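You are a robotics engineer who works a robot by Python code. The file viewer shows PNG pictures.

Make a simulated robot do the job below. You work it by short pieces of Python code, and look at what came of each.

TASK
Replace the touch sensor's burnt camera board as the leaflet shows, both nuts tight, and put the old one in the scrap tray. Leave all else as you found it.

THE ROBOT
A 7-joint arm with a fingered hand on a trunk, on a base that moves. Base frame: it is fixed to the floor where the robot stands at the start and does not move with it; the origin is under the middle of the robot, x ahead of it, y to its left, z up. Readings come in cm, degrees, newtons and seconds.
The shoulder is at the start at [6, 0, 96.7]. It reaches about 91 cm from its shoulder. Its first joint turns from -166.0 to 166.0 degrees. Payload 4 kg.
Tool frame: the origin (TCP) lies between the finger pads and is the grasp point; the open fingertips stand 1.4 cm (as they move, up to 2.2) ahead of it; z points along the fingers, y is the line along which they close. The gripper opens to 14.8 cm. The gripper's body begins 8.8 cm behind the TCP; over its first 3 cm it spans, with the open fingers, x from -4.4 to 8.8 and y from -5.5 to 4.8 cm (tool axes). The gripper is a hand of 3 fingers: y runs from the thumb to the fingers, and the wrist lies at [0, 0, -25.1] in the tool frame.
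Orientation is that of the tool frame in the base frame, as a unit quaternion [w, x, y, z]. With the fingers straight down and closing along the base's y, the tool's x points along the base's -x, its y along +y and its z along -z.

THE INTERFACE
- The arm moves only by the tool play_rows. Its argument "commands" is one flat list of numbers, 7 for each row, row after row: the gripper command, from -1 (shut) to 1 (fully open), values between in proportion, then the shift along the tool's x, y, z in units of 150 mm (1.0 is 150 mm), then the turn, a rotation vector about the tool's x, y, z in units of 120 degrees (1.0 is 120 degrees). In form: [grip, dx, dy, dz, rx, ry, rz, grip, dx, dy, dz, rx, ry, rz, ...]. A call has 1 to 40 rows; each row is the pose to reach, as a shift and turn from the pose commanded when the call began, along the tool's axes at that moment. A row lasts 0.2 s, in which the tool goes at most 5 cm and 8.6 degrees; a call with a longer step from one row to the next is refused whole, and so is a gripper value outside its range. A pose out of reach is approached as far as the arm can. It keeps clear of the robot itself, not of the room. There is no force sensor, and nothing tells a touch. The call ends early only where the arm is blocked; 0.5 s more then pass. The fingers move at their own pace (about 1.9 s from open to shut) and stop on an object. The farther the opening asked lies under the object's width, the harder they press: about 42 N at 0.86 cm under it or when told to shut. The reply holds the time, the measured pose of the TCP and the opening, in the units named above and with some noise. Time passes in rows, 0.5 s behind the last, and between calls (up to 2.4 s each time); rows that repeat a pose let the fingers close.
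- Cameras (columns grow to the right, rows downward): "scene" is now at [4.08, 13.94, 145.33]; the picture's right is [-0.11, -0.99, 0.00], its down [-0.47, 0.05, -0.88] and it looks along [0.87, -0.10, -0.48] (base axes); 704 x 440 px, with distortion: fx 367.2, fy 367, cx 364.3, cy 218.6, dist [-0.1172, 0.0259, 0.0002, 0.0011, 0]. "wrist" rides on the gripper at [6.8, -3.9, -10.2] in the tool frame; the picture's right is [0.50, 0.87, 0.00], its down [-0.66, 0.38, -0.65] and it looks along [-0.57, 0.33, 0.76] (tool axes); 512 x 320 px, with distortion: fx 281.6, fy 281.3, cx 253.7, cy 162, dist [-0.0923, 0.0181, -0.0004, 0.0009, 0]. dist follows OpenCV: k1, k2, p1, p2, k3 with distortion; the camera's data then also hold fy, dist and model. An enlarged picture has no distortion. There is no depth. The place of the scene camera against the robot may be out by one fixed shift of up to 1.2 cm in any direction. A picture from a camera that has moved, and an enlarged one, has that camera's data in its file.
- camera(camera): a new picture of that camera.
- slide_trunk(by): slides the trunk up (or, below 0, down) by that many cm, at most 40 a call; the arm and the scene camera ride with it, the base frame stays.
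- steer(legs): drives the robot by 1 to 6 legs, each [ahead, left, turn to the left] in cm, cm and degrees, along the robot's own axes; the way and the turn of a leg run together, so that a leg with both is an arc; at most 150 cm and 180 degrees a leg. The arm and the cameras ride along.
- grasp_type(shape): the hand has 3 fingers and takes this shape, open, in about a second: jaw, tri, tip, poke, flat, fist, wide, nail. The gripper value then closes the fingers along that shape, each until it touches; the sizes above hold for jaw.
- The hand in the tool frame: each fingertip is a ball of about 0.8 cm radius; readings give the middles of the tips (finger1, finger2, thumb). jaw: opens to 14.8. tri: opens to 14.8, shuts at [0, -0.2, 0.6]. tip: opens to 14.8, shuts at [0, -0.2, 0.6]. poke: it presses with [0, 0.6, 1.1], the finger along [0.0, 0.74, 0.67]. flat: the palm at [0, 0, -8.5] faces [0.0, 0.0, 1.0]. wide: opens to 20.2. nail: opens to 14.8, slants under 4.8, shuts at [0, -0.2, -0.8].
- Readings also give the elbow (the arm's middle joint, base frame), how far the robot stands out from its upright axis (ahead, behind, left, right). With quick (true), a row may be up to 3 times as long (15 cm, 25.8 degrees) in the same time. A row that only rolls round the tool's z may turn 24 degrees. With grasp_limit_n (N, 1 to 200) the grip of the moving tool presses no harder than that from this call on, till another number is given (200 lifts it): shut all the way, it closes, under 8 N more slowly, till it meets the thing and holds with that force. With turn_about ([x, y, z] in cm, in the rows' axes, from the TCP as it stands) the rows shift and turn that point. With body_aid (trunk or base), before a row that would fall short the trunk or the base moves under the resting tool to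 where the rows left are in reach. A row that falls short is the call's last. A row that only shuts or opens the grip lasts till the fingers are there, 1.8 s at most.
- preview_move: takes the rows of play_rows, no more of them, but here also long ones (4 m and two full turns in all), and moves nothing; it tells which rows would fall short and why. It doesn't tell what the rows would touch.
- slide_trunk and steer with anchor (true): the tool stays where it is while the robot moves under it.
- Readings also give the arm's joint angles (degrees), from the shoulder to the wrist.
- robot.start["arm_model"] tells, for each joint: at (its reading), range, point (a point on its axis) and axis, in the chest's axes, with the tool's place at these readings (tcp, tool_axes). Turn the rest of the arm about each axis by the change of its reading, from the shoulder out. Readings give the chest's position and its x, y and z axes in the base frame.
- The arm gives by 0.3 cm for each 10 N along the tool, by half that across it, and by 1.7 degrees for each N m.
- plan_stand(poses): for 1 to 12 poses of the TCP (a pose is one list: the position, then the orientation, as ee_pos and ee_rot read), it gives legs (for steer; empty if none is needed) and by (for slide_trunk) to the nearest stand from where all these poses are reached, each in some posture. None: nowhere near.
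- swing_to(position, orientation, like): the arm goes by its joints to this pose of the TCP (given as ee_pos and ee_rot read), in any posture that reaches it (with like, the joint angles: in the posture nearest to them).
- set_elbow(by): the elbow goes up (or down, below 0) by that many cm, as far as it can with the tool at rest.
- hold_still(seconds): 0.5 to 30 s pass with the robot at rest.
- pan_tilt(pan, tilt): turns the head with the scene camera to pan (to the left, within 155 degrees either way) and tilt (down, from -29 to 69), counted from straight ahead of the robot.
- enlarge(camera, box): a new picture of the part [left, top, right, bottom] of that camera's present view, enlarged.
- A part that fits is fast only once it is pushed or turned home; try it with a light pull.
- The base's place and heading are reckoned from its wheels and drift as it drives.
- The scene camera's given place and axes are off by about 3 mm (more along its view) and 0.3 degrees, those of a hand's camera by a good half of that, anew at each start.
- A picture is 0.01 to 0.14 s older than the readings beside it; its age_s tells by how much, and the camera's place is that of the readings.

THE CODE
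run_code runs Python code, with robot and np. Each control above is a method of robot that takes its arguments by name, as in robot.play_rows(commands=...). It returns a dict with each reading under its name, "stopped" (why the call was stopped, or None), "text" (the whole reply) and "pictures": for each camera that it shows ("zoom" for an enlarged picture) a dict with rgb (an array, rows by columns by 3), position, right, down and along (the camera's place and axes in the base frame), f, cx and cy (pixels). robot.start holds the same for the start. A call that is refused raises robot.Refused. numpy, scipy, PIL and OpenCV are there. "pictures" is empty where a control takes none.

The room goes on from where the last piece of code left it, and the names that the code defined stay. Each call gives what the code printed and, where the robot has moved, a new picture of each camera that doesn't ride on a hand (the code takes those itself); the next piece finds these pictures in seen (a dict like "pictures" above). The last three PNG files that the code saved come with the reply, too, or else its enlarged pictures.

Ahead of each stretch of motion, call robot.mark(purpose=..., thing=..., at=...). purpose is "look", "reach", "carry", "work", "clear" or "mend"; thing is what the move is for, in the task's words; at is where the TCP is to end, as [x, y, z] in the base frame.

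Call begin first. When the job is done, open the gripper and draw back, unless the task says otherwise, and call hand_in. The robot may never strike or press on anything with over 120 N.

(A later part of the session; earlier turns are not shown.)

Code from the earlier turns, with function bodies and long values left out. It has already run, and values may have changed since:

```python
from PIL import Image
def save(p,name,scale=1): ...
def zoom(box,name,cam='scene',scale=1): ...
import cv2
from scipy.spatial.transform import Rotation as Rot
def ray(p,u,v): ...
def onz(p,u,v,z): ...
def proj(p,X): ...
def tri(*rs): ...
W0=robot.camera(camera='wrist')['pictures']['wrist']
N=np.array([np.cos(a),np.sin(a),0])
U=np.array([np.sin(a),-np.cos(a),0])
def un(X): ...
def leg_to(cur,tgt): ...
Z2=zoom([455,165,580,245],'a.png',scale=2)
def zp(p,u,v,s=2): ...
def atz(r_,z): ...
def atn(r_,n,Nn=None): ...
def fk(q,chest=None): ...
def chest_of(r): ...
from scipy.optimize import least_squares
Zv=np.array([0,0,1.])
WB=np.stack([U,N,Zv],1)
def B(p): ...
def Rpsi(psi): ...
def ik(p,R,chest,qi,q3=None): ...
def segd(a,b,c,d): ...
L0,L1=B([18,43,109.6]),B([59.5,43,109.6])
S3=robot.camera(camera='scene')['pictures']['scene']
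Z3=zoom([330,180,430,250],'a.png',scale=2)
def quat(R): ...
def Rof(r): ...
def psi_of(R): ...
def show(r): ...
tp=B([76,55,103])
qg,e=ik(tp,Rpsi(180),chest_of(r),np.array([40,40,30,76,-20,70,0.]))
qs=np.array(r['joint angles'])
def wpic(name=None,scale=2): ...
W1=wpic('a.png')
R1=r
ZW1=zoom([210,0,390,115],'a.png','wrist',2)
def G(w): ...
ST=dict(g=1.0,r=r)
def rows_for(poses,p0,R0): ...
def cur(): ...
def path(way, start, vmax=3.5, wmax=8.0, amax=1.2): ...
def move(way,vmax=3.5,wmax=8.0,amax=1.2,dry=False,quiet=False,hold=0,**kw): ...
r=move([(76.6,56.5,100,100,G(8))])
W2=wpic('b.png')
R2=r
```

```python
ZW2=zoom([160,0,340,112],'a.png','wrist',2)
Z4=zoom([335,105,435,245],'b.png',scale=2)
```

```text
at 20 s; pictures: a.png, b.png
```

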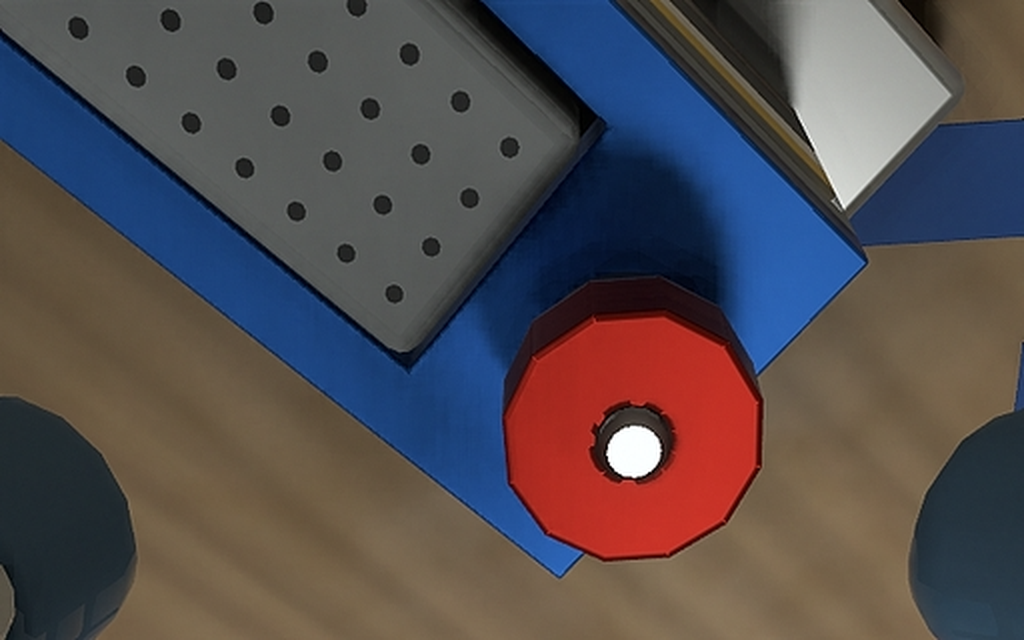

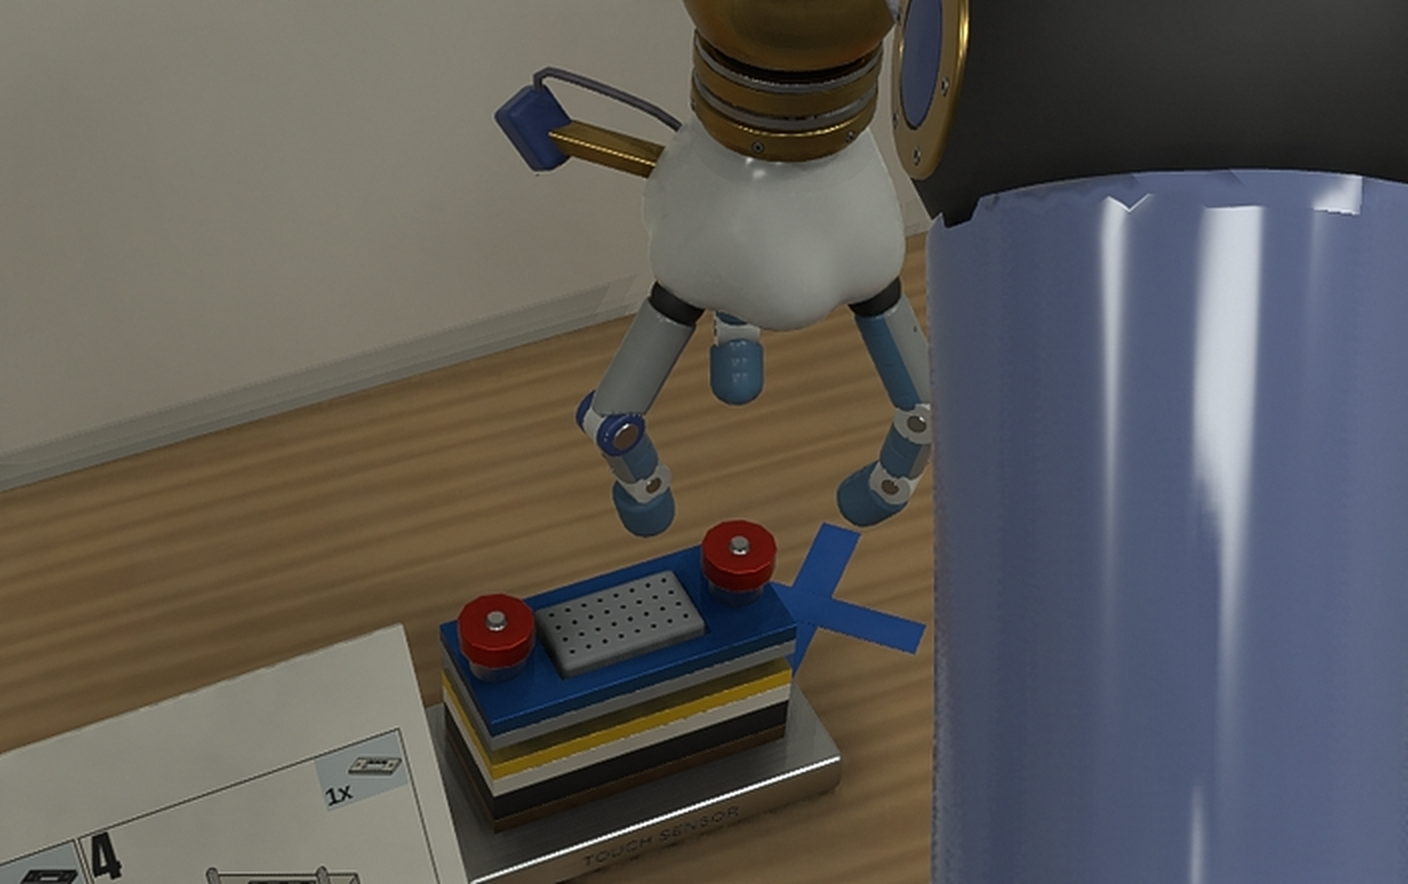

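```python
from scipy import ndimage as ndi
def blob(p,u,v,s=2,rad=9,dark=True):
    g=p['rgb'].astype(float).mean(2); u=(u+.5)/s-.5; v=(v+.5)/s-.5
    for it in range(3):
        y,x=np.mgrid[:g.shape[0],:g.shape[1]]; m=(x-u)**2+(y-v)**2<rad**2
        vals=g[m]; lo,hi=np.percentile(vals,3),np.percentile(vals,85 if dark else 97)
        w=np.clip(((hi-g) if dark else (g-lo))/(hi-lo)*2-0.5,0,1)*m
        u,v=(w*x).sum()/w.sum(),(w*y).sum()/w.sum()
    return u,v
# dots: (col from right, row from front)
d1={(0,0):(417,272),(0,1):(457,297),(0,2):(497,322),(0,3):(535,346),(1,0):(445,227),(1,3):(565,304),(3,0):(505,132),(3,3):(628,215),(5,0):(571,28),(4,0):(538,81),(4,1):(580,111),(5,3):(697,119)}
d2={(0,0):(394,293),(0,1):(431,246),(0,2):(469,198),(0,3):(510,147),(1,0):(346,253),(1,3):(460,101),(3,0):(244,168),(3,3):(357,6),(5,0):(136,76),(4,0):(191,123),(4,1):(226,69)}
o1={k:blob(ZW1,*v,rad=8) for k,v in d1.items()}; o2={k:blob(ZW2,*v,rad=8) for k,v in d2.items() if k!=(3,3)}
o1['rod']=(381/2-.25,529/2-.25); o2['rod']=(634/2-.25,451/2-.25)
o1['cFR']=(174/2,438/2); o2['cFR']=(560/2,577/2); o1['cBR']=(464/2,596/2); o2['cBR']=(867/2,263/2)
for k in o2:
    X,e=tri(ray(ZW1,*o1[k]),ray(ZW2,*o2[k])); print(k,un(X),e)
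for p,rr in((ZW1,R1),(ZW2,R2)):
    R=Rof(rr); print(R.T@(p['position']-rr['ee_pos']),R.T@p['right'],R.T@p['along'],p['f'],p['cx'],p['cy'])
```

```text
(0, 0) [74.37 56.69 91.73] [0.083, 0.083]
(0, 1) [74.37 57.4  91.74] [0.082, 0.082]
(0, 2) [74.37 58.1  91.74] [0.083, 0.083]
(0, 3) [74.38 58.81 91.74] [0.082, 0.082]
(1, 0) [73.66 56.7  91.74] [0.082, 0.082]
(1, 3) [73.67 58.81 91.74] [0.081, 0.081]
(3, 0) [72.25 56.71 91.74] [0.079, 0.079]
(5, 0) [70.84 56.72 91.75] [0.077, 0.077]
(4, 0) [71.54 56.71 91.75] [0.079, 0.079]
(4, 1) [71.55 57.42 91.75] [0.078, 0.078]
rod [77.15 57.73 93.82] [0.077, 0.077]
cFR [78.51 54.94 91.19] [0.079, 0.079]
cBR [78.53 60.51 91.24] [0.074, 0.074]
[  6.52  -3.8  -10.15] [ 0.5   0.87 -0.  ] [-0.57  0.33  0.76] 731.4 128.6 442.8
[  6.85  -3.8  -10.06] [0.5  0.87 0.  ] [-0.57  0.33  0.76] 758.4 266.9 454.9
at 20 s; pictures: none, as the robot has not moved
```

```python
print(un(W1['position']),un(ZW1['position']),un(W2['position']),un(ZW2['position']))
for i in range(4):
    rr=robot.camera(camera='wrist'); p=rr['pictures']['wrist']; print(p['position'].tolist(),p['right'].tolist(),p['along'].tolist())
print(rr.keys(), rr['text'])
print(R1['ee_pos'],R1['ee_rot'],R2['ee_pos'],R2['ee_rot'])
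p=robot.start['pictures']; print(p.keys())
Rs=Rof(robot.start); print(Rs.T@(W0['position']-robot.start['ee_pos']),(Rs.T@W0['right']).tolist(),(Rs.T@W0['along']).tolist())
print(robot.preview_move(commands=[ST['g'],0,0,0,0,0,0]))
```

```text
[ 69.45  51.19 113.25] [ 69.45  51.19 113.25] [ 71.63  62.59 110.08] [ 71.62  62.59 110.08]
[88.28, -35.4, 110.08] [0.9234, -0.3837, -0.0068] [-0.2554, -0.6014, -0.7571]
[88.28, -35.4, 110.08] [0.9234, -0.3837, -0.0068] [-0.2554, -0.6014, -0.7571]
[88.28, -35.4, 110.08] [0.9234, -0.3837, -0.0068] [-0.2554, -0.6014, -0.7571]
[88.28, -35.4, 110.08] [0.9234, -0.3837, -0.0068] [-0.2554, -0.6014, -0.7571]
dict_keys(['stopped', 'text', 'taken', 'pictures']) taken
[83.49, -42.76, 103.12] [0.001, 0.524, 0.852, 0.0] [85.09, -42.55, 100.02] [-0.002, 0.947, 0.32, -0.002]
dict_keys(['scene', 'wrist'])
[  6.57  -4.   -10.14] [0.5018293961412079, 0.864998070603859, 0.001301929396141208] [-0.5679553298893404, 0.3283350553298894, 0.7548649446701108]
{'stopped': None, 'text': 'every row is in reach\nfingertips at the last pose, as now bent (base frame): [[89.5, -42.0, 99.4], [83.4, -46.6, 99.4], [82.3, -38.9, 99.3]]', 'every row is in reach': '', 'fingertips at the last pose, as now bent (base frame)': [[89.5, -42.0, 99.4], [83.4, -46.6, 99.4], [82.3, -38.9, 99.3]], 'pictures': {}}
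at 20 s; pictures: scene
```

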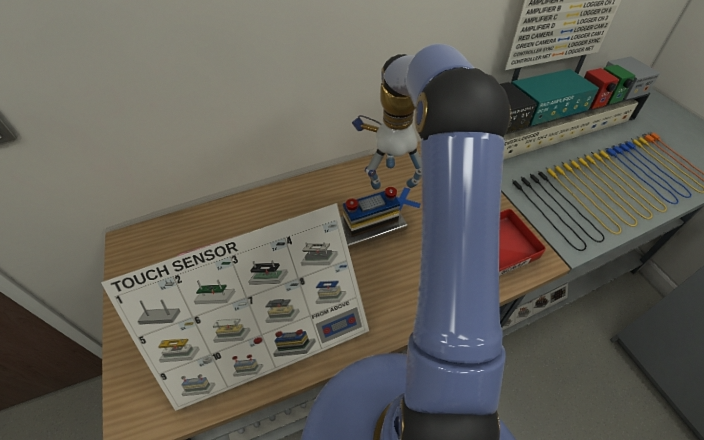

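```python
V2=[(596,317),(660,312),(723,341),(762,401),(760,467),(725,524),(667,556),(607,559),(545,533),(510,484),(505,418),(534,358)]
V1=[(387,424),(439,437),(473,471),(483,518),(465,566),(424,601),(374,611),(323,597),(288,562),(279,516),(296,469),(334,437)]
def poly(p,V,z,s=2):
    Q=np.array([un(atz(zp(p,u-.5,v-.5,s),z)) for u,v in V]); c=Q.mean(0); d=Q-c
    ang=np.arctan2(d[:,1],d[:,0]); ph=np.degrees(np.angle(np.exp(12j*ang).mean()))/12
    return c,np.linalg.norm(d,axis=1).mean(),ph%30
for z in (93.3,93.5,93.7):
    print(poly(ZW1,V1,z),poly(ZW2,V2,z))
move([(77.1,57.7,96.5,5,G(5.2))],dry=True)
```

```text
(array([77.32, 57.81, 93.3 ]), np.float64(1.5141264550589912), np.float64(28.897140722174967)) (array([77.16, 57.66, 93.3 ]), np.float64(1.5110250141850152), np.float64(29.7491313297551))
(array([77.24, 57.75, 93.5 ]), np.float64(1.4989472424769474), np.float64(28.897140722174953)) (array([77.1 , 57.71, 93.5 ]), np.float64(1.4930151808812597), np.float64(29.749131329755183))
(array([77.16, 57.68, 93.7 ]), np.float64(1.4837680298948983), np.float64(28.897140722174925)) (array([77.03, 57.77, 93.7 ]), np.float64(1.475005347577504), np.float64(29.749131329755155))
14 every row is in reach
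fingertips at the last pose, as now bent (base frame): [[86.6, -46.9, 95.9], [82.6, -40.5, 95.9], [90.4, -40.1, 95.8]]
at 20 s; pictures: scene
```

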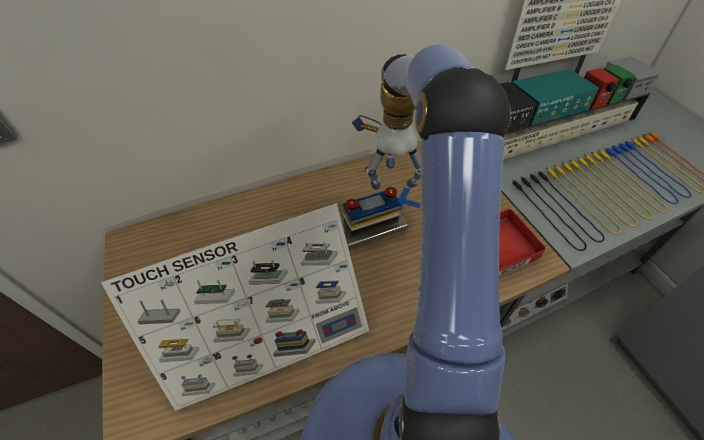

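```python
r=move([(77.1,57.7,96.5,14.3,G(5.2))])
W3=wpic('a.png'); R3=r
ZW3=zoom([165,20,365,145],'b.png','wrist',2)
R=Rof(r); print(R.T@(ZW3['position']-r['ee_pos']))
```

```text
t 22.8 tcp [77.14 57.67 96.37] psi 14.07 tilt [0.02 0.16] w 5.31 q [15.2, 45.1, -10.1, 76.0, 8.2, 59.5, 139.7] tips [[2.87, 1.71, 0.63], [-2.87, 1.68, 0.6], [0.02, -3.31, 0.58]] chestz 113.71  
[  6.93  -4.02 -10.15]
at 23 s; pictures: scene, a.png, b.png
```

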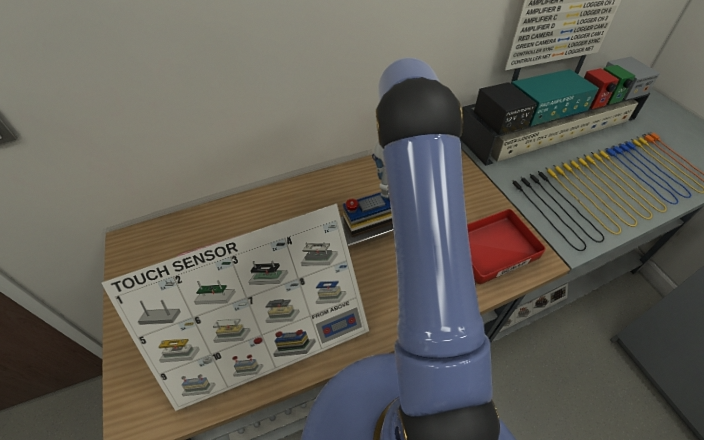

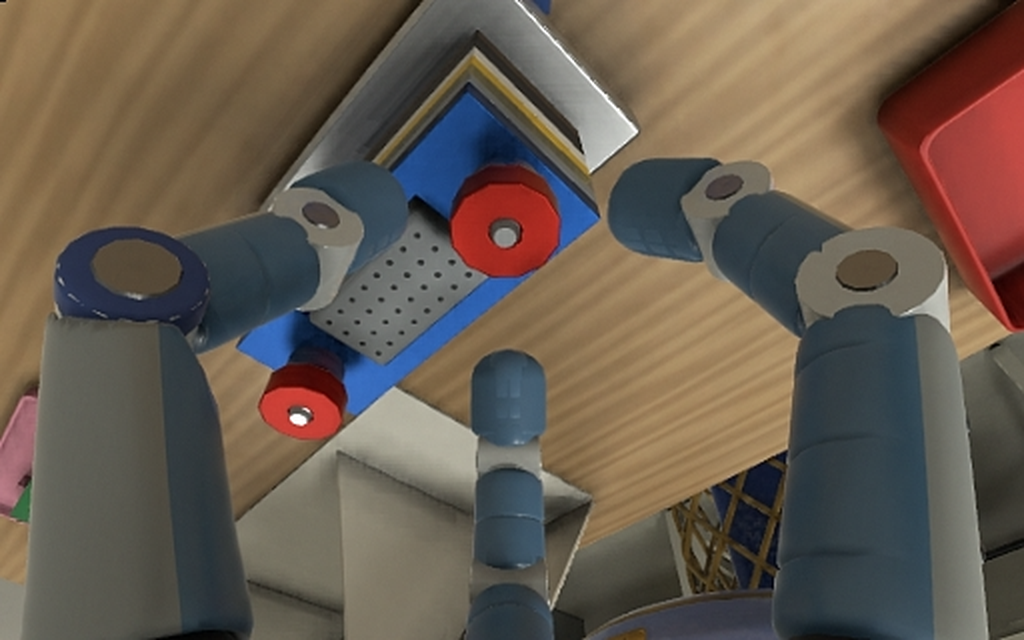

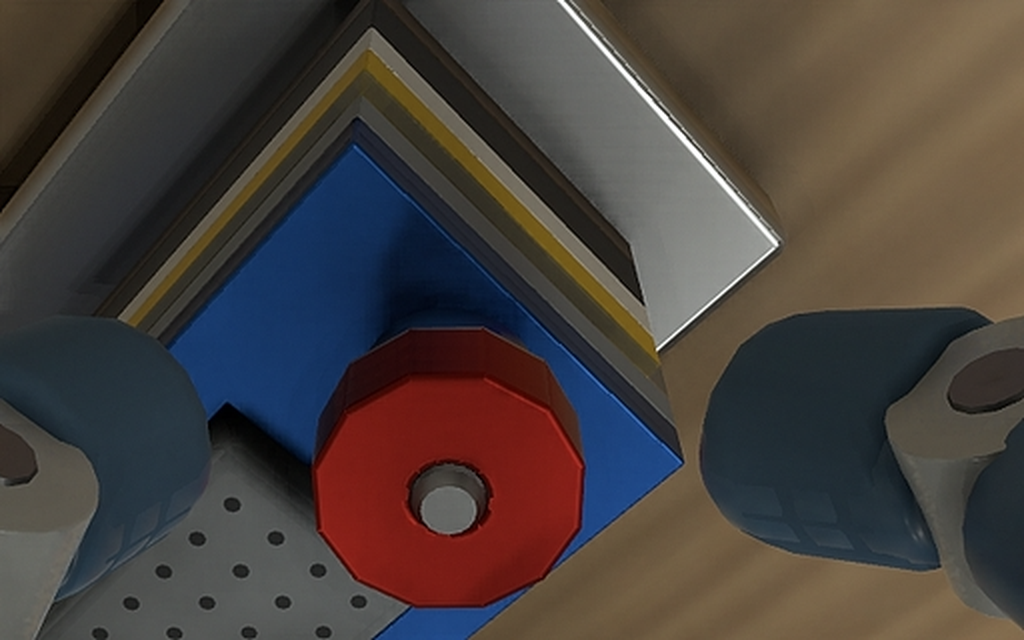

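```python
ZW3b=zoom([120,90,270,230],'a.png','wrist',2)
ZW3c=zoom([150,200,310,320],'b.png','wrist',2)
```

```text
at 23 s; pictures: a.png, b.png
```

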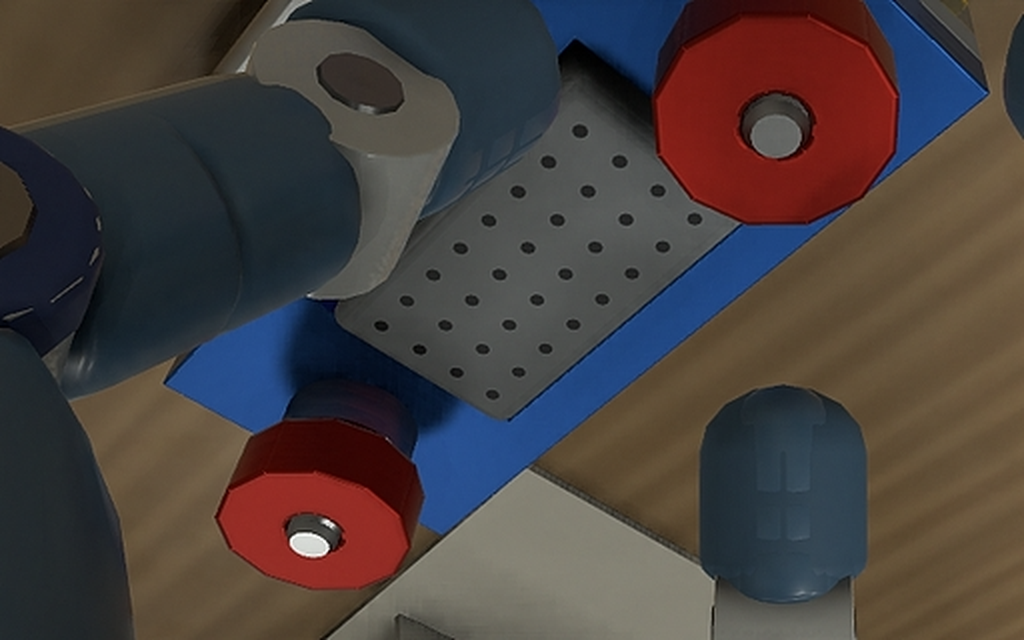

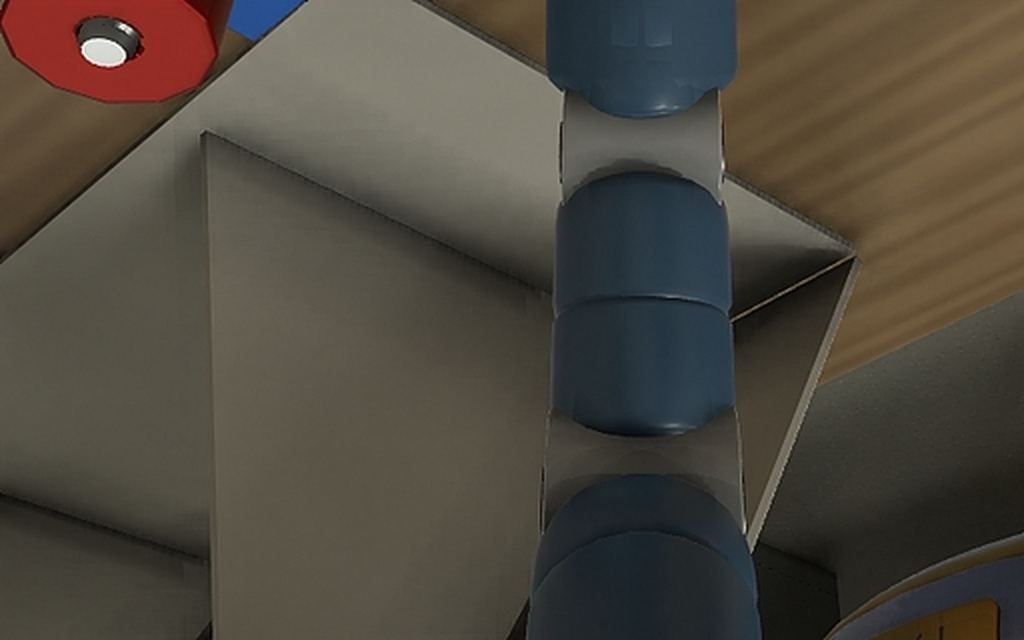

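```python
d3={(0,3):(580,131),(0,2):(620,161),(0,1):(657,190),(0,0):(695,218),(1,0):(662,246),(1,3):(549,162),(3,0):(602,299),(3,3):(489,220),(5,0):(545,348),(5,3):(433,274),(4,0):(573,324),(4,1):(537,299),(7,3):(381,326),(7,0):(492,394)}
o3={k:blob(ZW3b,*v,rad=7) for k,v in d3.items()}
o3['rod']=(775/2-.25,135/2-.25); o3['cFR']=(988/2,92/2); o3['rodL']=(309/2-.25,544/2-.25)
def camR(p): return np.stack([p['right'],p['down'],p['along']],1)
def orth(M): u,_,v=np.linalg.svd(M); return u@v
Cn=np.array([6.8,-3.9,-10.2]); Rn=orth(np.mean([Rof(rr).T@camR(p) for p,rr in((ZW1,R1),(ZW2,R2),(ZW3,R3),(W0,robot.start))],0))
print(Rn.round(4).tolist())
def nobs(p,o): return {k:np.array([(u-p['cx'])/p['f'],(v-p['cy'])/p['f']]) for k,(u,v) in o.items()}
VIEWS=[(ZW1,R1,nobs(ZW1,o1)),(ZW2,R2,nobs(ZW2,o2)),(ZW3b,R3,nobs(ZW3b,o3))]
def tool_from_cam(p):
    R=orth(camR(p))@Rn.T; return p['position']-R@Cn,R
def ba(VIEWS,mode,sp=0.05,sr=0.08):
    keys=sorted({k for v in VIEWS for k in v[2] if isinstance(k,str) and sum(k in w[2] for w in VIEWS)>1})
    def unpack(x):
        return x[:3],x[3:6],x[6:11],x[11:11+3*len(keys)].reshape(-1,3),x[11+3*len(keys):].reshape(-1,6)
    def f(x):
        dc,dr,g,L,E=unpack(x); res=[dc/0.2,dr/0.25]
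        ca,sa=np.cos(np.radians(g[3])),np.sin(np.radians(g[3]))
        for (p,rr,o),e in zip(VIEWS,E):
            t,R=(np.array(rr['ee_pos']),Rof(rr)) if mode=='ee' else tool_from_cam(p)
            t=t+e[:3]; R=Rot.from_rotvec(np.radians(e[3:])).as_matrix()@R
            c=t+R@(Cn+dc); Rc=R@Rot.from_rotvec(np.radians(dr)).as_matrix()@Rn
            res+=[e[:3]/sp,e[3:]/sr]
            for k,xy in o.items():
                if isinstance(k,str):
                    if k not in keys: continue
                    X=L[keys.index(k)]; s=0.0012
                else:
                    a_,b_=(3.5-k[0])*g[4],(k[1]-1.5)*g[4]; X=g[:3]+[ca*a_-sa*b_,sa*a_+ca*b_,0]; s=0.0004
                Y=Rc.T@(B(X)-c); res.append((Y[:2]/Y[2]-xy)/s)
        return np.concatenate(res)
    x0=np.r_[np.zeros(6),71.9,57.7,91.7,0,.705,np.tile([77,57,92.],len(keys)),np.zeros(6*len(VIEWS))]
    s=least_squares(f,x0); dc,dr,g,L,E=unpack(s.x)
    sd=np.sqrt(np.diag(np.linalg.inv(s.jac.T@s.jac)))
    print(mode,'cost',round(s.cost,1),'dc',dc,'dr',dr,'sd',sd[:11],'\n grid',g.round(3).tolist(),dict(zip(keys,L)),'\n',E)
    return dc,dr,g,dict(zip(keys,L)),E
A1=ba(VIEWS,'ee'); A2=ba(VIEWS,'cam')
```

```text
[[0.5012, -0.6541, -0.5665], [0.8653, 0.379, 0.328], [0.0001, -0.6546, 0.7559]]
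ee cost 2.0 dc [-0.01 -0.06  0.  ] dr [-0.11  0.04  0.01] sd [0.08 0.08 0.2  0.13 0.13 0.25 0.07 0.04 0.29 0.25 0.01] 
 grid [71.735, 57.671, 91.739, -0.397, 0.709] {'cBR': array([78.4 , 60.43, 91.27]), 'cFR': array([78.38, 54.83, 91.2 ]), 'rod': array([77.  , 57.64, 93.84])} 
 [[ 0.   -0.    0.01  0.   -0.01 -0.03]
 [-0.01  0.01 -0.02  0.01  0.01  0.03]
 [ 0.   -0.    0.01 -0.02  0.01 -0.  ]]
cam cost 2.6 dc [ 0.01  0.02 -0.  ] dr [-0.08  0.04 -0.01] sd [0.08 0.08 0.2  0.13 0.13 0.25 0.07 0.04 0.29 0.25 0.01] 
 grid [71.918, 57.792, 91.75, -0.389, 0.705] {'cBR': array([78.54, 60.54, 91.27]), 'cFR': array([78.53, 54.97, 91.2 ]), 'rod': array([77.16, 57.76, 93.85])} 
 [[-0.02  0.02 -0.03  0.    0.01  0.  ]
 [ 0.01 -0.05  0.03 -0.01  0.    0.  ]
 [ 0.02  0.03 -0.01 -0.01  0.   -0.  ]]
at 23 s; pictures: none, as the robot has not moved
```

```python
MC=dict(dc=A1[0],dr=A1[1])
def fix(p,rr=None):
    rr=rr or ST['r']; t,R=np.array(rr['ee_pos']),Rof(rr)
    # orientation: camera's own (finer digits), position: from TCP reading
    Rt=orth(camR(p))@Rn.T
    Rm=Rot.from_matrix(np.array([R,Rt])).mean().as_matrix()
    Rc=Rm@Rot.from_rotvec(np.radians(MC['dr'])).as_matrix()@Rn
    q=dict(p); q.update(position=t+Rm@(Cn+MC['dc']),right=Rc[:,0],down=Rc[:,1],along=Rc[:,2],t=t,R=Rm,tips=np.array(rr['fingertips'])); return q
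def wz(box,name=None,scale=2):
    p=fix(robot.enlarge(camera='wrist',box=[int(b) for b in box])['pictures']['zoom'])
    if name: save(p,name,scale)
    return p
def overlay(p,name,curves=(),pts=(),balls=True,s=2):
    im=np.array(Image.fromarray(p['rgb']).resize((p['rgb'].shape[1]*s,p['rgb'].shape[0]*s),Image.LANCZOS)); im=np.ascontiguousarray(im)
    def px(X): return ((proj(p,X)+.5)*s-.5)
    cs=[np.array([B(x) for x in c]) for c in curves]
    if balls and 'tips' in p:
        for t in p['tips']:
            c=p['t']+p['R']@t; d=c-p['position']; L=np.linalg.norm(d); d/=L; e1=np.cross(d,[0,0,1]); e1/=np.linalg.norm(e1); e2=np.cross(d,e1)
            th=np.linspace(0,2*np.pi,40)[:,None]; cs.append(c+0.8/np.sqrt(1-(0.8/L)**2)*(np.cos(th)*e1+np.sin(th)*e2))
    for c in cs: cv2.polylines(im,[(px(c)*16).round().astype(np.int32)],False,(0,255,0),1,cv2.LINE_AA,4)
    for X in pts:
        u,v=px(B(X))[0]; cv2.drawMarker(im,(int(round(u)),int(round(v))),(255,255,0),cv2.MARKER_CROSS,12,1)
    Image.fromarray(im).save(name)
def circ(c,rad,n=36,ph=0): th=np.radians(ph)+np.linspace(0,2*np.pi,n+1); return np.stack([c[0]+rad*np.cos(th),c[1]+rad*np.sin(th),c[2]+0*th],1)
RR=np.array([77.0,57.64]); RL=np.array([66.47,57.70]); SC=(RR+RL)/2
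p=wz([150,50,360,235])
overlay(p,'a.png',[circ([*RR,93.5],1.5,12,-.7),circ([*RR,92.3],1.5,12,-.7),circ([*RL,93.5],1.5,12,0)],[[*RR,93.84],[*RL,93.84]])
f3=fix(ZW3b,R3); print(un(atz(zp(f3,309,544),93.84)))
f3=fix(ZW3,R3)
for u,v in [(406,377),(491,376),(409,328),(485,328)]:
    o,d=zp(f3,u,v); 
    zs=np.linspace(91,95,401); Q=np.array([un(atz((o,d),z)) for z in zs]); i=np.argmin(abs(np.linalg.norm(Q[:,:2]-RR,axis=1)-1.5)+(Q[:,2]<91.8)*9); print(Q[i])
n_=np.linspace(0,1,2)
for u,v in [(357,143),(358,118),(360,95),(364,72),(368,49),(371,27),(376,-3)]:
    o,d=zp(f3,u,v); X,e=tri((o,d),(B([78.4,60.43,0]),Zv)); print(un(X),e)
```

```text
[66.45 57.69 93.84]
[77.75 58.94 93.66]
[78.34 58.31 93.61]
[77.75 58.94 92.52]
[78.32 58.35 92.52]
[78.42 60.41 91.16] [0.028, 0.028]
[78.41 60.42 90.34] [0.012, 0.012]
[78.4  60.43 89.52] [0.002, 0.002]
[78.4  60.43 88.61] [0.004, 0.004]
[78.4  60.43 87.62] [0.005, 0.005]
[78.4  60.43 86.59] [0.002, 0.002]
[78.4  60.43 85.03] [0.002, 0.002]
at 23 s; pictures: a.png
```

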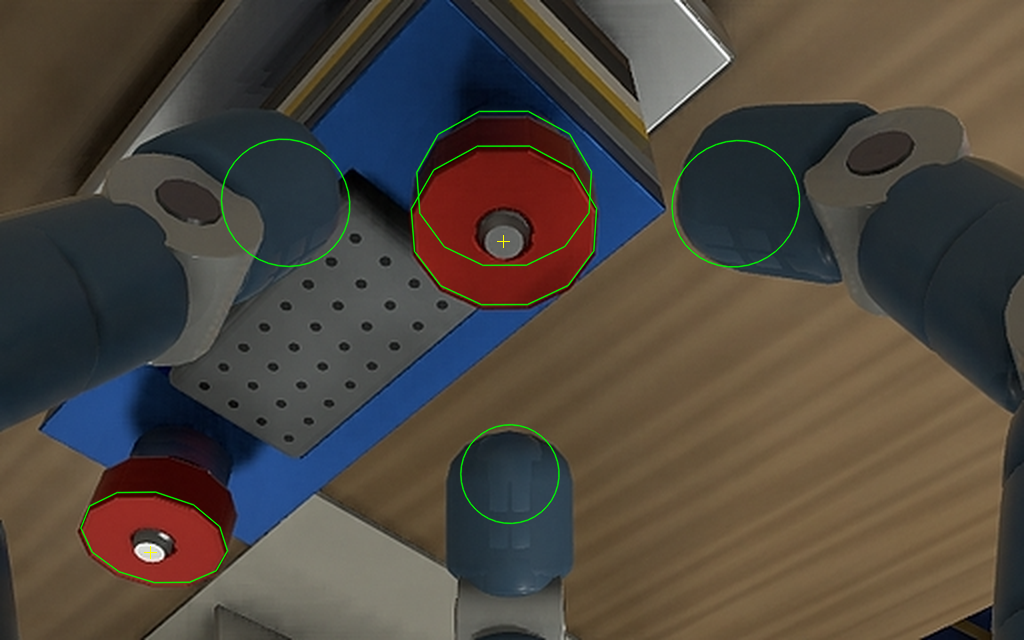

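```python
r=move([(77.0,57.64,93.75,14.3,G(4.4))],vmax=1.5)
def rel(rows,quiet=False,**kw):
    # rows: (g,du,dn,dz,dpsi) from the commanded pose, in work axes
    p0,R0=cur(); out=[]
    for g,du,dn,dz,dp in rows:
        d=R0.T@B([du,dn,dz])/15 if (du or dn) else np.array([0,0,-dz/15])
        out+=[float(g),*map(float,d),0.,0.,float(-dp/120)]
    r=robot.play_rows(commands=out,**kw); ST.update(r=r,g=float(rows[-1][0]),psi=ST['psi']+rows[-1][4])
    if not quiet: show(r)
    return r
robot.mark(purpose='work',thing='right nut',at=list(map(float,B([*RR,93.75]))))
r=rel([(-1,0,0,0,0)],grasp_limit_n=30)
pa=wz([170,70,340,200],'a.png')
r=rel([(-1,0,0,0.0,a_) for a_ in (4,10,18,26,34,42,50,56,60)])
pb=wz([170,70,340,200],'b.png')
wpic('c.png');
```

```text
t 23.7 tcp [76.93 57.79 93.74] psi 14.33 tilt [ 0.16 -0.02] w 4.47 q [15.0, 47.3, -10.0, 76.9, 8.6, 56.4, 139.5] tips [[2.49, 1.35, 0.53], [-2.41, 1.41, 0.49], [0.04, -2.88, 0.5]] chestz 113.71  
t 25.9 tcp [76.94 57.74 93.62] psi 14.33 tilt [ 0.23 -0.11] w 2.49 q [15.0, 47.3, -10.0, 77.1, 8.6, 56.3, 139.5] tips [[1.69, 0.97, 0.52], [-1.73, 0.79, 0.41], [0.05, -1.71, 0.48]] chestz 113.71  
t 28.1 tcp [76.75 57.59 93.66] psi 74.36 tilt [ 0.07 -0.15] w 2.49 q [23.9, 46.8, 4.5, 77.4, -4.1, 56.1, 87.5] tips [[1.81, 0.96, 0.52], [-1.58, 0.99, 0.5], [0.05, -1.71, 0.48]] chestz 113.42
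at 28 s; pictures: scene, a.png, b.png, c.png
```

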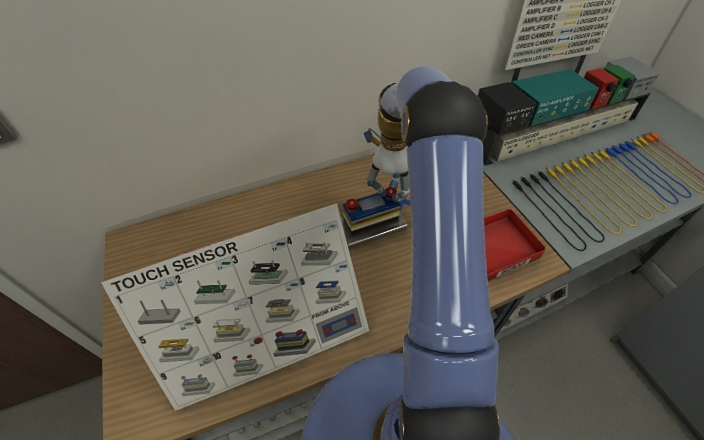

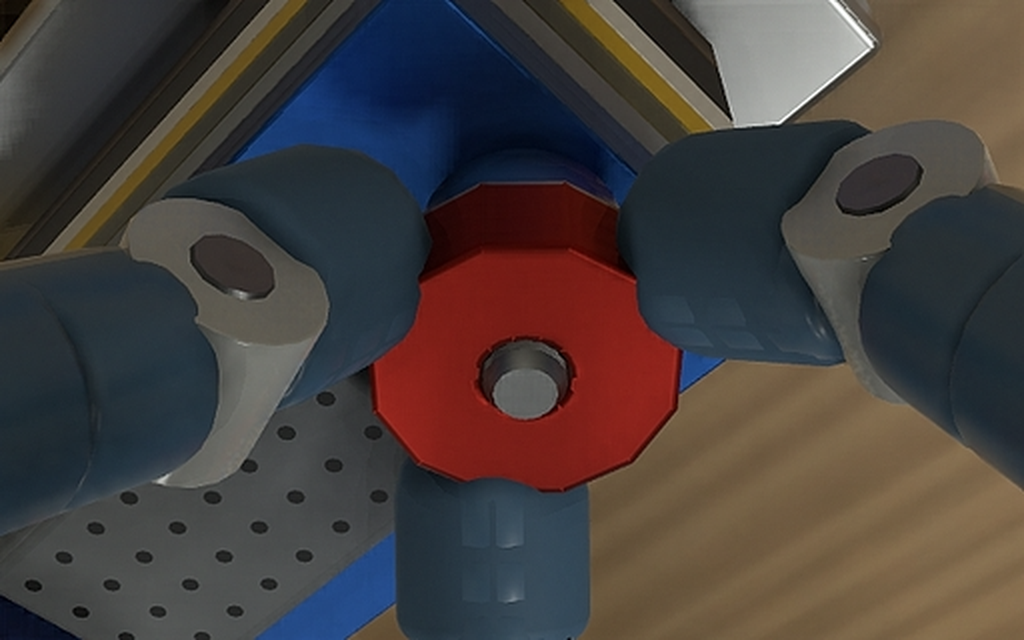

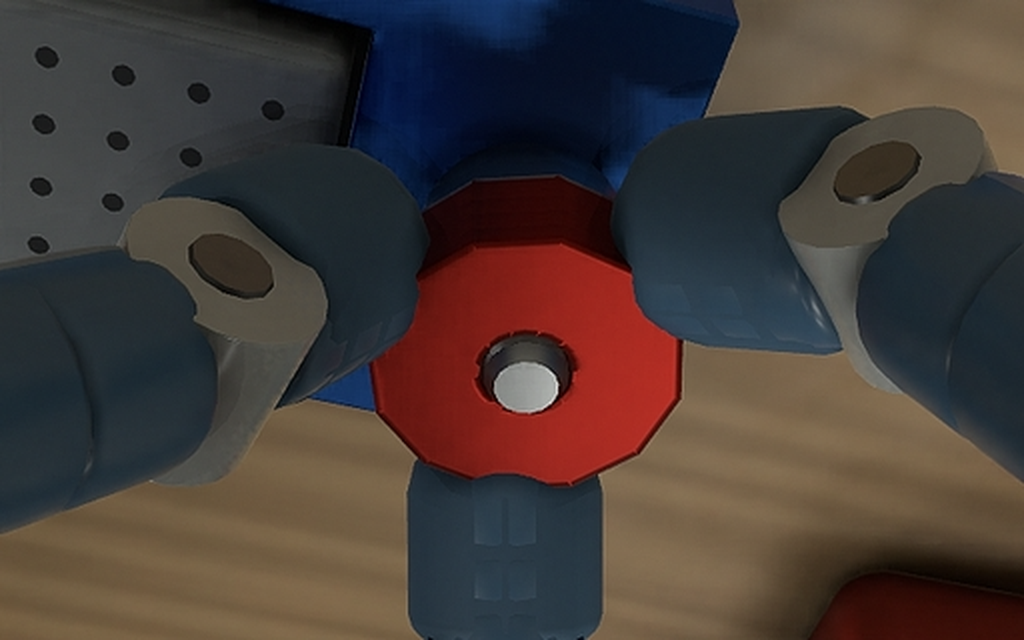

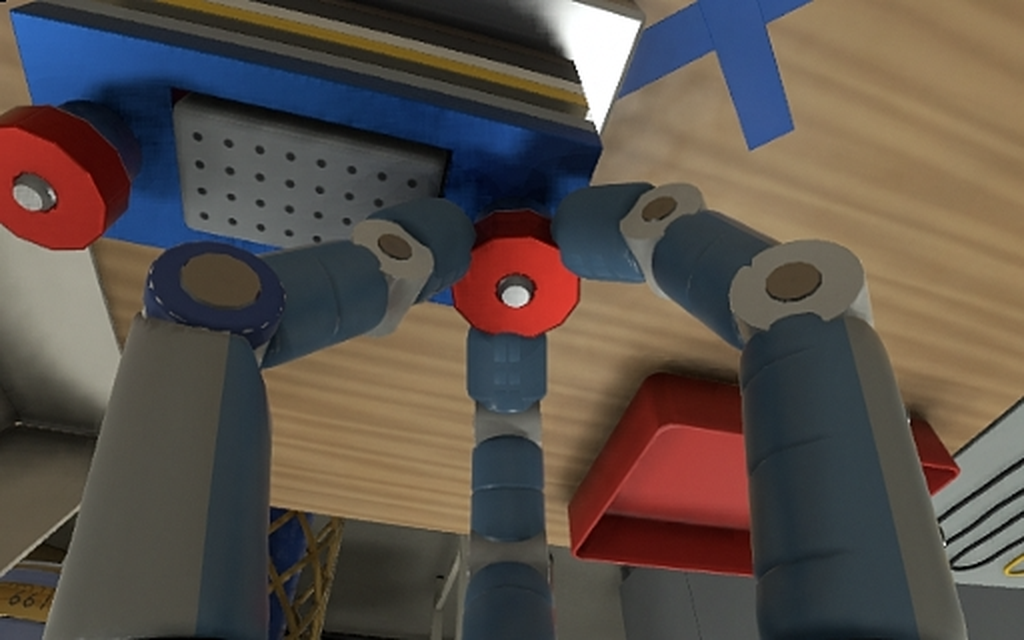

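```python
GR=A1[2].copy()
def dotpos(g,k):
    ca,sa=np.cos(np.radians(g[3])),np.sin(np.radians(g[3])); a_,b_=(3.5-k[0])*g[4],(k[1]-1.5)*g[4]
    return g[:3]+[ca*a_-sa*b_,sa*a_+ca*b_,0]
def finddots(p,g,tol=0.3):
    im=p['rgb'].astype(float).mean(2); c=proj(p,B(g[:3]))[0]; sc=p['f']/np.linalg.norm(B(g[:3])-p['position'])
    s=0.095*sc/np.sqrt(2); L=ndi.gaussian_laplace(np.log(im+8),s)*s*s
    mx=(L==ndi.maximum_filter(L,int(0.3*sc)|1))&(L>0.18)
    ys,xs=np.nonzero(mx); out={}
    C=[]
    for x,y in zip(xs,ys):
        if min(x,y,im.shape[1]-1-x,im.shape[0]-1-y)<0.22*sc: continue
        th=np.linspace(0,2*np.pi,16,endpoint=False); ring=ndi.map_coordinates(im,[y+0.2*sc*np.sin(th),x+0.2*sc*np.cos(th)],order=1)
        if ring.std()/ring.mean()>0.1 or im[y,x]>0.7*ring.mean(): continue
        rad=0.17*sc; x0,y0=int(max(0,x-rad-2)),int(max(0,y-rad-2)); sub=im[y0:int(y+rad+3),x0:int(x+rad+3)]
        yy,xx=np.mgrid[:sub.shape[0],:sub.shape[1]]; w=np.clip((ring.mean()-sub)/(ring.mean()-im[y,x])*1.6-0.3,0,1)*((xx+x0-x)**2+(yy+y0-y)**2<rad**2)
        C.append(((w*xx).sum()/w.sum()+x0,(w*yy).sum()/w.sum()+y0))
    for u,v in C:
        X=un(onz(p,u,v,g[2]))
        ks=[(i,j) for i in range(8) for j in range(4)]; d=[np.linalg.norm(dotpos(g,k)-X) for k in ks]
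        if min(d)<tol: out[ks[int(np.argmin(d))]]=(u,v)
    return out
def fitgrid(p,g=None,freez=False,tol=0.33):
    g=GR if g is None else g; o=finddots(p,g,tol)
    if len(o)<3: print('few dots',len(o)); return None
    def f(x):
        h=g+[x[0],x[1],x[3] if freez else 0,x[2],0]
        return np.r_[np.concatenate([proj(p,B(dotpos(h,k)))[0]-o[k] for k in o]),x[3]*1e-3]
    s=least_squares(f,np.zeros(4),loss='soft_l1',f_scale=.5)
    print('dots',len(o),'shift du,dn,dyaw,dz',s.x,'rms px %.2f'%np.sqrt((s.fun**2).mean())); return s.x
pc=wz([60,0,420,200],'a.png')
for p in (pa,pb,pc): fitgrid(p); fitgrid(p,freez=True)
f1=fix(W1,R1); f2=fix(W2,R2)
print('cross',[un(onz(f1,u/2,v/2,82.2)) for u,v in[(469,229),(476,251),(558,290),(584,286),(640,190),(643,215)]])
print('cross',[un(onz(f2,u/2,v/2,82.2)) for u,v in[(828,36),(821,75),(693,41),(690,79),(731,39),(727,78)]])
for p,V,rod in((pa,[(478,251),(572,252),(682,398),(637,461),(558,491),(374,411),(421,468)],(525,393)),(pb,[(470,246),(563,243),(682,397),(642,454),(567,485),(378,415),(427,466)],(526,386))):
    X=un(atz(zp(p,*rod),93.84)); print('rod',X)
    best=[]
    for z in np.arange(93.3,94.2,0.01):
        Q=np.array([un(atz(zp(p,u,v),z)) for u,v in V]); best.append((np.std(np.linalg.norm(Q[:,:2]-X[:2],axis=1)),z,np.linalg.norm(Q[:,:2]-X[:2],axis=1).mean(),np.degrees(np.angle(np.exp(12j*np.arctan2(Q[:,1]-X[1],Q[:,0]-X[0])).mean()))/12))
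    print(min(best))
```

```text
dots 21 shift du,dn,dyaw,dz [ 0.04 -0.04  0.06  0.  ] rms px 0.03
dots 21 shift du,dn,dyaw,dz [ 0.04 -0.04  0.06  0.  ] rms px 0.03
dots 9 shift du,dn,dyaw,dz [-0.09  0.01  0.02  0.  ] rms px 0.07
dots 9 shift du,dn,dyaw,dz [-0.09  0.02  0.03  0.03] rms px 0.03
dots 23 shift du,dn,dyaw,dz [-0.1   0.02 -0.01  0.  ] rms px 0.06
dots 23 shift du,dn,dyaw,dz [-0.1   0.02 -0.    0.01] rms px 0.05
cross [array([86.84, 58.41, 82.2 ]), array([88.11, 59.59, 82.2 ]), array([88.14, 66.06, 82.2 ]), array([86.95, 67.43, 82.2 ]), array([79.16, 66.19, 82.2 ]), array([80.45, 67.45, 82.2 ])]
cross [array([86.93, 67.48, 82.2 ]), array([88.3 , 66.27, 82.2 ]), array([82.33, 62.97, 82.2 ]), array([83.62, 61.75, 82.2 ]), array([83.6 , 64.24, 82.2 ]), array([84.94, 63.  , 82.2 ])]
rod [77.03 57.59 93.84]
(np.float64(0.02019231165790691), np.float64(93.65000000000018), np.float64(1.4916131088313143), np.float64(0.733779352931295))
rod [76.93 57.65 93.84]
(np.float64(0.018019062206552847), np.float64(93.67000000000019), np.float64(1.5018508075894792), np.float64(3.274665181324734))
at 28 s; pictures: a.png
```

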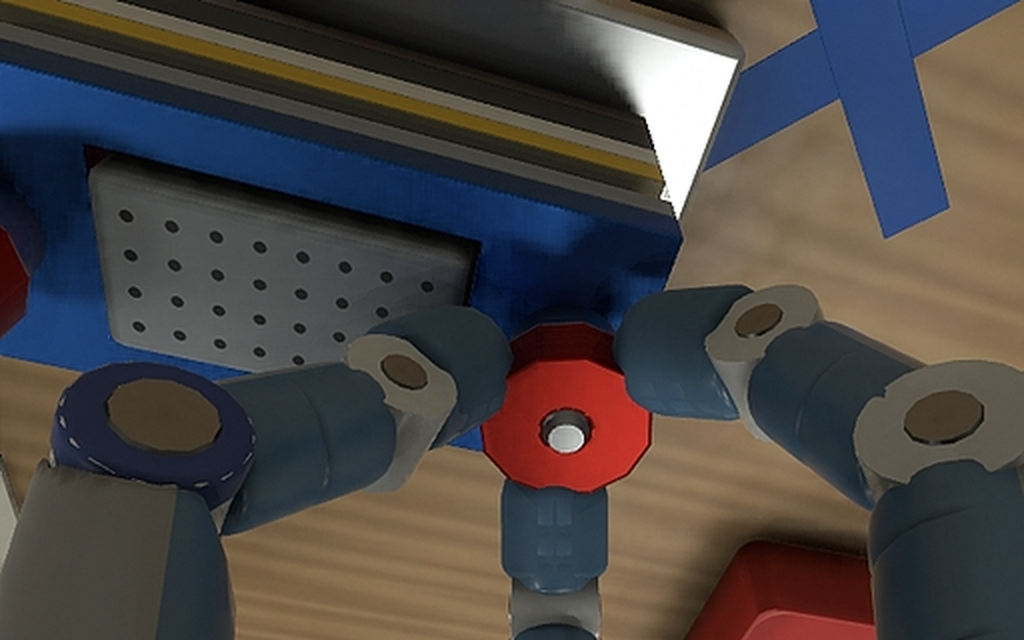

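```python
def Rz2(psi): c,s=np.cos(np.radians(psi)),np.sin(np.radians(psi)); return np.array([[c,s],[s,-c]])  # tool xy -> work un
def prof(total,step=22.,ramp=(0.3,0.65)):
    n=1
    while True:
        v=np.array([*ramp,*[1.]*n,*ramp[::-1]])
        if abs(total)/v.sum()<=step: break
        n+=1
    return np.cumsum(v)/v.sum()*total
def mkrows(rows):
    p0,R0=cur(); out=[]
    for g,du,dn,dz,dp in rows:
        d=np.r_[Rz2(psi_of(R0))@[du,dn],-dz]/15
        out+=[float(g),*map(float,d),0.,0.,float(-dp/120)]
    return out
def rel(rows,quiet=False,dry=False,**kw):
    out=mkrows(rows)
    if dry: print(robot.preview_move(commands=out)['text']); return
    r=robot.play_rows(commands=out,**kw); ST.update(r=r,g=float(rows[-1][0]),psi=ST['psi']+rows[-1][4])
    if not quiet: show(r)
    return r
d=np.array([0.08,0.14]); rows=[]
for a_ in prof(240,20):
    s=(Rz2(14.3)@d-Rz2(74.3+a_)@d)*min(1,a_/40); rows.append((-1,s[0],s[1],0.12*a_/240,a_))
rel(rows,dry=True)
try:
    r=rel(rows)
except robot.Refused as e: print('refused',e)
pd_=wz([170,70,340,200],'a.png'); pe=wz([60,0,460,260],'b.png'); fitgrid(pe,freez=True)
```

```text
every row is in reach
fingertips at the last pose, as now bent (base frame): [[85.1, -44.0, 93.4], [86.1, -40.8, 93.4], [88.1, -43.1, 93.4]]
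t 31.4 tcp [77.05 57.82 93.75] psi 314.77 tilt [-0.1  -0.13] w 2.44 q [50.7, 59.2, 53.4, 76.3, -48.0, 67.9, -127.8] tips [[1.66, 1.1, 0.51], [-1.7, 0.91, 0.53], [0.04, -1.6, 0.44]] chestz 113.61  
dots 17 shift du,dn,dyaw,dz [-0.02 -0.04 -0.05  0.01] rms px 0.69
at 31 s; pictures: scene, a.png, b.png
```

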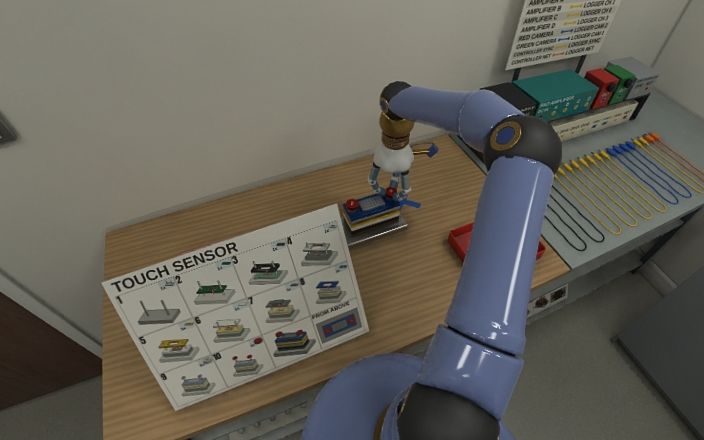

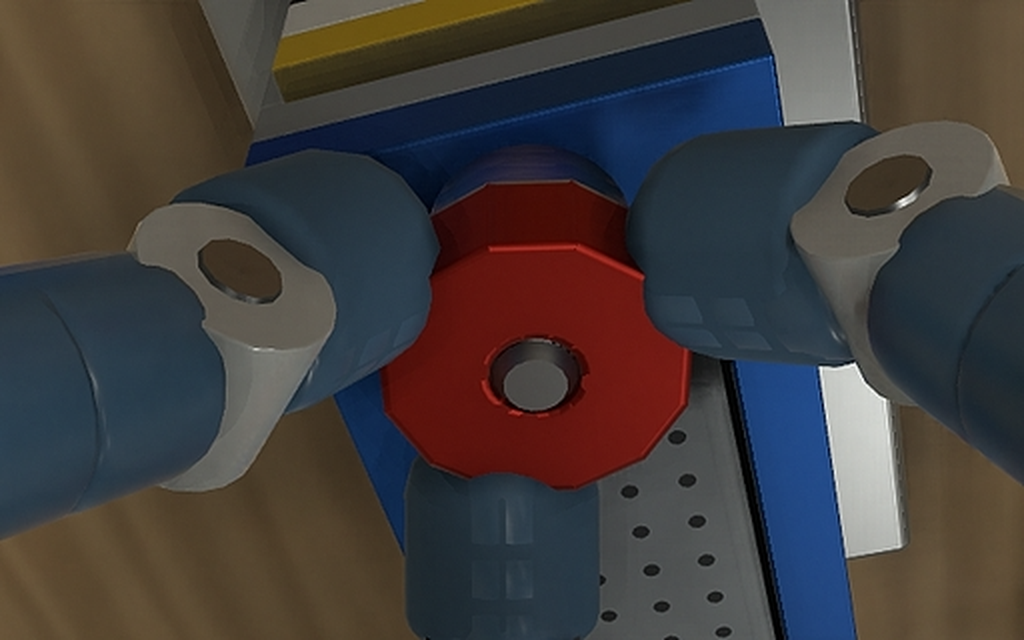

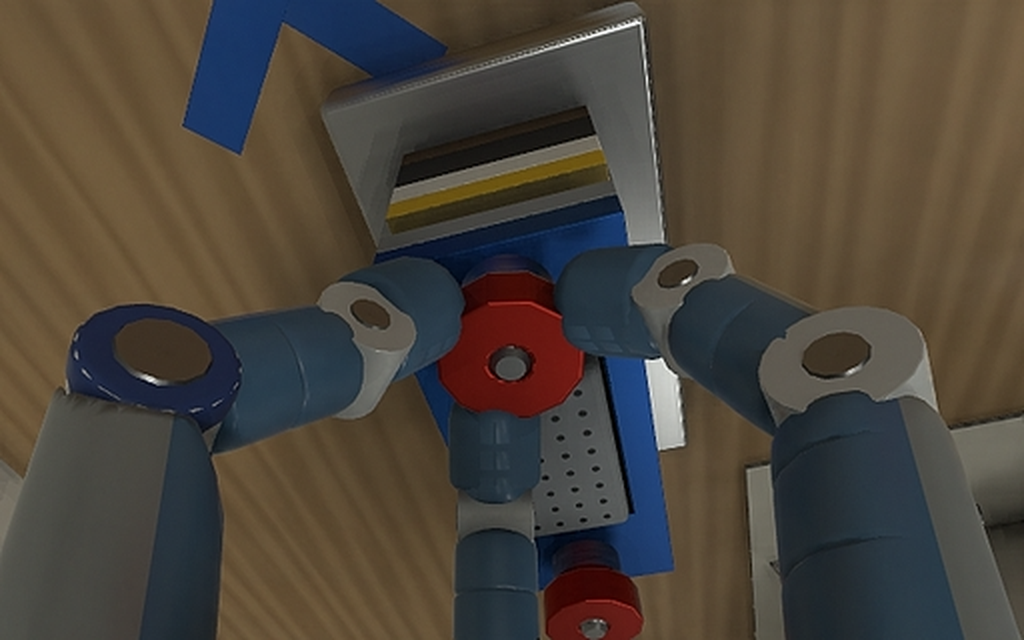

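```python
def redness(p):
    im=p['rgb'].astype(float); return (im[...,0]-np.maximum(im[...,1],im[...,2]))/(im.sum(2)+20)
def nutfit(p,c0,z0,ph0,name=None,verbose=True):
    # fit far silhouette edges of the top face + near bottom edges to the red mask outline
    rd=redness(p); m=rd>0.22
    lab,nl=ndi.label(m); c=proj(p,B([c0[0],c0[1],z0]))[0]
    sz=ndi.sum(m*(np.hypot(*(np.mgrid[:m.shape[0],:m.shape[1]]-c[::-1,None,None]))<p['f']*1.5/12),lab,range(1,nl+1)); m=ndi.binary_fill_holes(lab==1+np.argmax(sz))
    up=cv2.resize(ndi.gaussian_filter(rd,.5),None,fx=4,fy=4,interpolation=cv2.INTER_CUBIC)>0.2
    up&=cv2.resize(ndi.binary_dilation(m,iterations=2).astype(np.uint8),None,fx=4,fy=4,interpolation=cv2.INTER_NEAREST)>0
    cs=max(cv2.findContours(up.astype(np.uint8),cv2.RETR_EXTERNAL,cv2.CHAIN_APPROX_NONE)[0],key=len)[::3,0].astype(float); cs=(cs+.5)/4-.5
    from scipy.spatial import ConvexHull
    def f(x):
        V=np.r_[circ([x[0],x[1],x[2]],NR,12,x[3])[:-1],circ([x[0],x[1],x[2]-NH],NR,12,x[3])[:-1]]
        h=ConvexHull(proj(p,V@WB.T)); d=(cs@h.equations[:,:2].T+h.equations[:,2]).max(1)
        return np.where(d>0,d,np.maximum(d,-1.5))
    best=None
    for dp in (0,10,20):
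        s=least_squares(lambda x: f(x),[c0[0],c0[1],z0,ph0+dp],x_scale=[.1,.1,.1,5],diff_step=1e-5,loss='soft_l1')
        if best is None or s.cost<best.cost: best=s
    return best.x,best.cost
NR,NH=1.5,1.15
def rodtip(p,c0,z=93.84,rad=0.225):
    # centre of the rod's flat tip: maximise edge strength on its circle
    g=ndi.gaussian_filter(np.log(p['rgb'].astype(float)[...,1]+10),0.6); best=(-1e9,)
    base=circ([0,0,0],1,32)[:-1]
    def sc(c):
        C=np.array([c[0],c[1],z]); a=proj(p,(C+base*(rad-.03))@WB.T); b=proj(p,(C+base*(rad+.03))@WB.T)
        return np.minimum(ndi.map_coordinates(g,a.T[::-1],order=1)-ndi.map_coordinates(g,b.T[::-1],order=1),.5).mean()
    c=np.array(c0[:2],float)
    for st,n in((0.04,8),(0.008,5)):
        cand=[c+st*np.array([i,j]) for i in range(-n,n+1) for j in range(-n,n+1)]; c=max(cand,key=sc)
    return c
def nutheight(p,c0,z0):
    c=rodtip(p,c0); x,cost=nutfit(p,c,z0,0)
    o=un(p['position']); X=x[:3]; d=X-o; t=np.dot(c-o[:2],d[:2])/np.dot(d[:2],d[:2]); Y=o+t*d
    return dict(rod=c,fit=x,top=round(Y[2],3),side=Y[:2]-c)
for p in (fix(ZW3,R3),pa,pb,pd_): print(nutheight(p,RR,93.65))
```

```text
{'rod': array([77.05, 57.52]), 'fit': array([76.95, 57.59, 93.54, 29.65]), 'top': np.float64(93.582), 'side': array([-0.08,  0.09])}
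{'rod': array([76.93, 57.55]), 'fit': array([77.01, 57.57, 93.59, -0.27]), 'top': np.float64(93.51), 'side': array([ 0.03, -0.03])}
{'rod': array([77.02, 57.59]), 'fit': array([76.94, 57.61, 93.62,  2.86]), 'top': np.float64(93.572), 'side': array([-0.07, -0.02])}
{'rod': array([77.26, 57.48]), 'fit': array([76.89, 57.58, 93.67, 31.4 ]), 'top': np.float64(94.166), 'side': array([0.  , 0.01])}
at 31 s; pictures: none, as the robot has not moved
```

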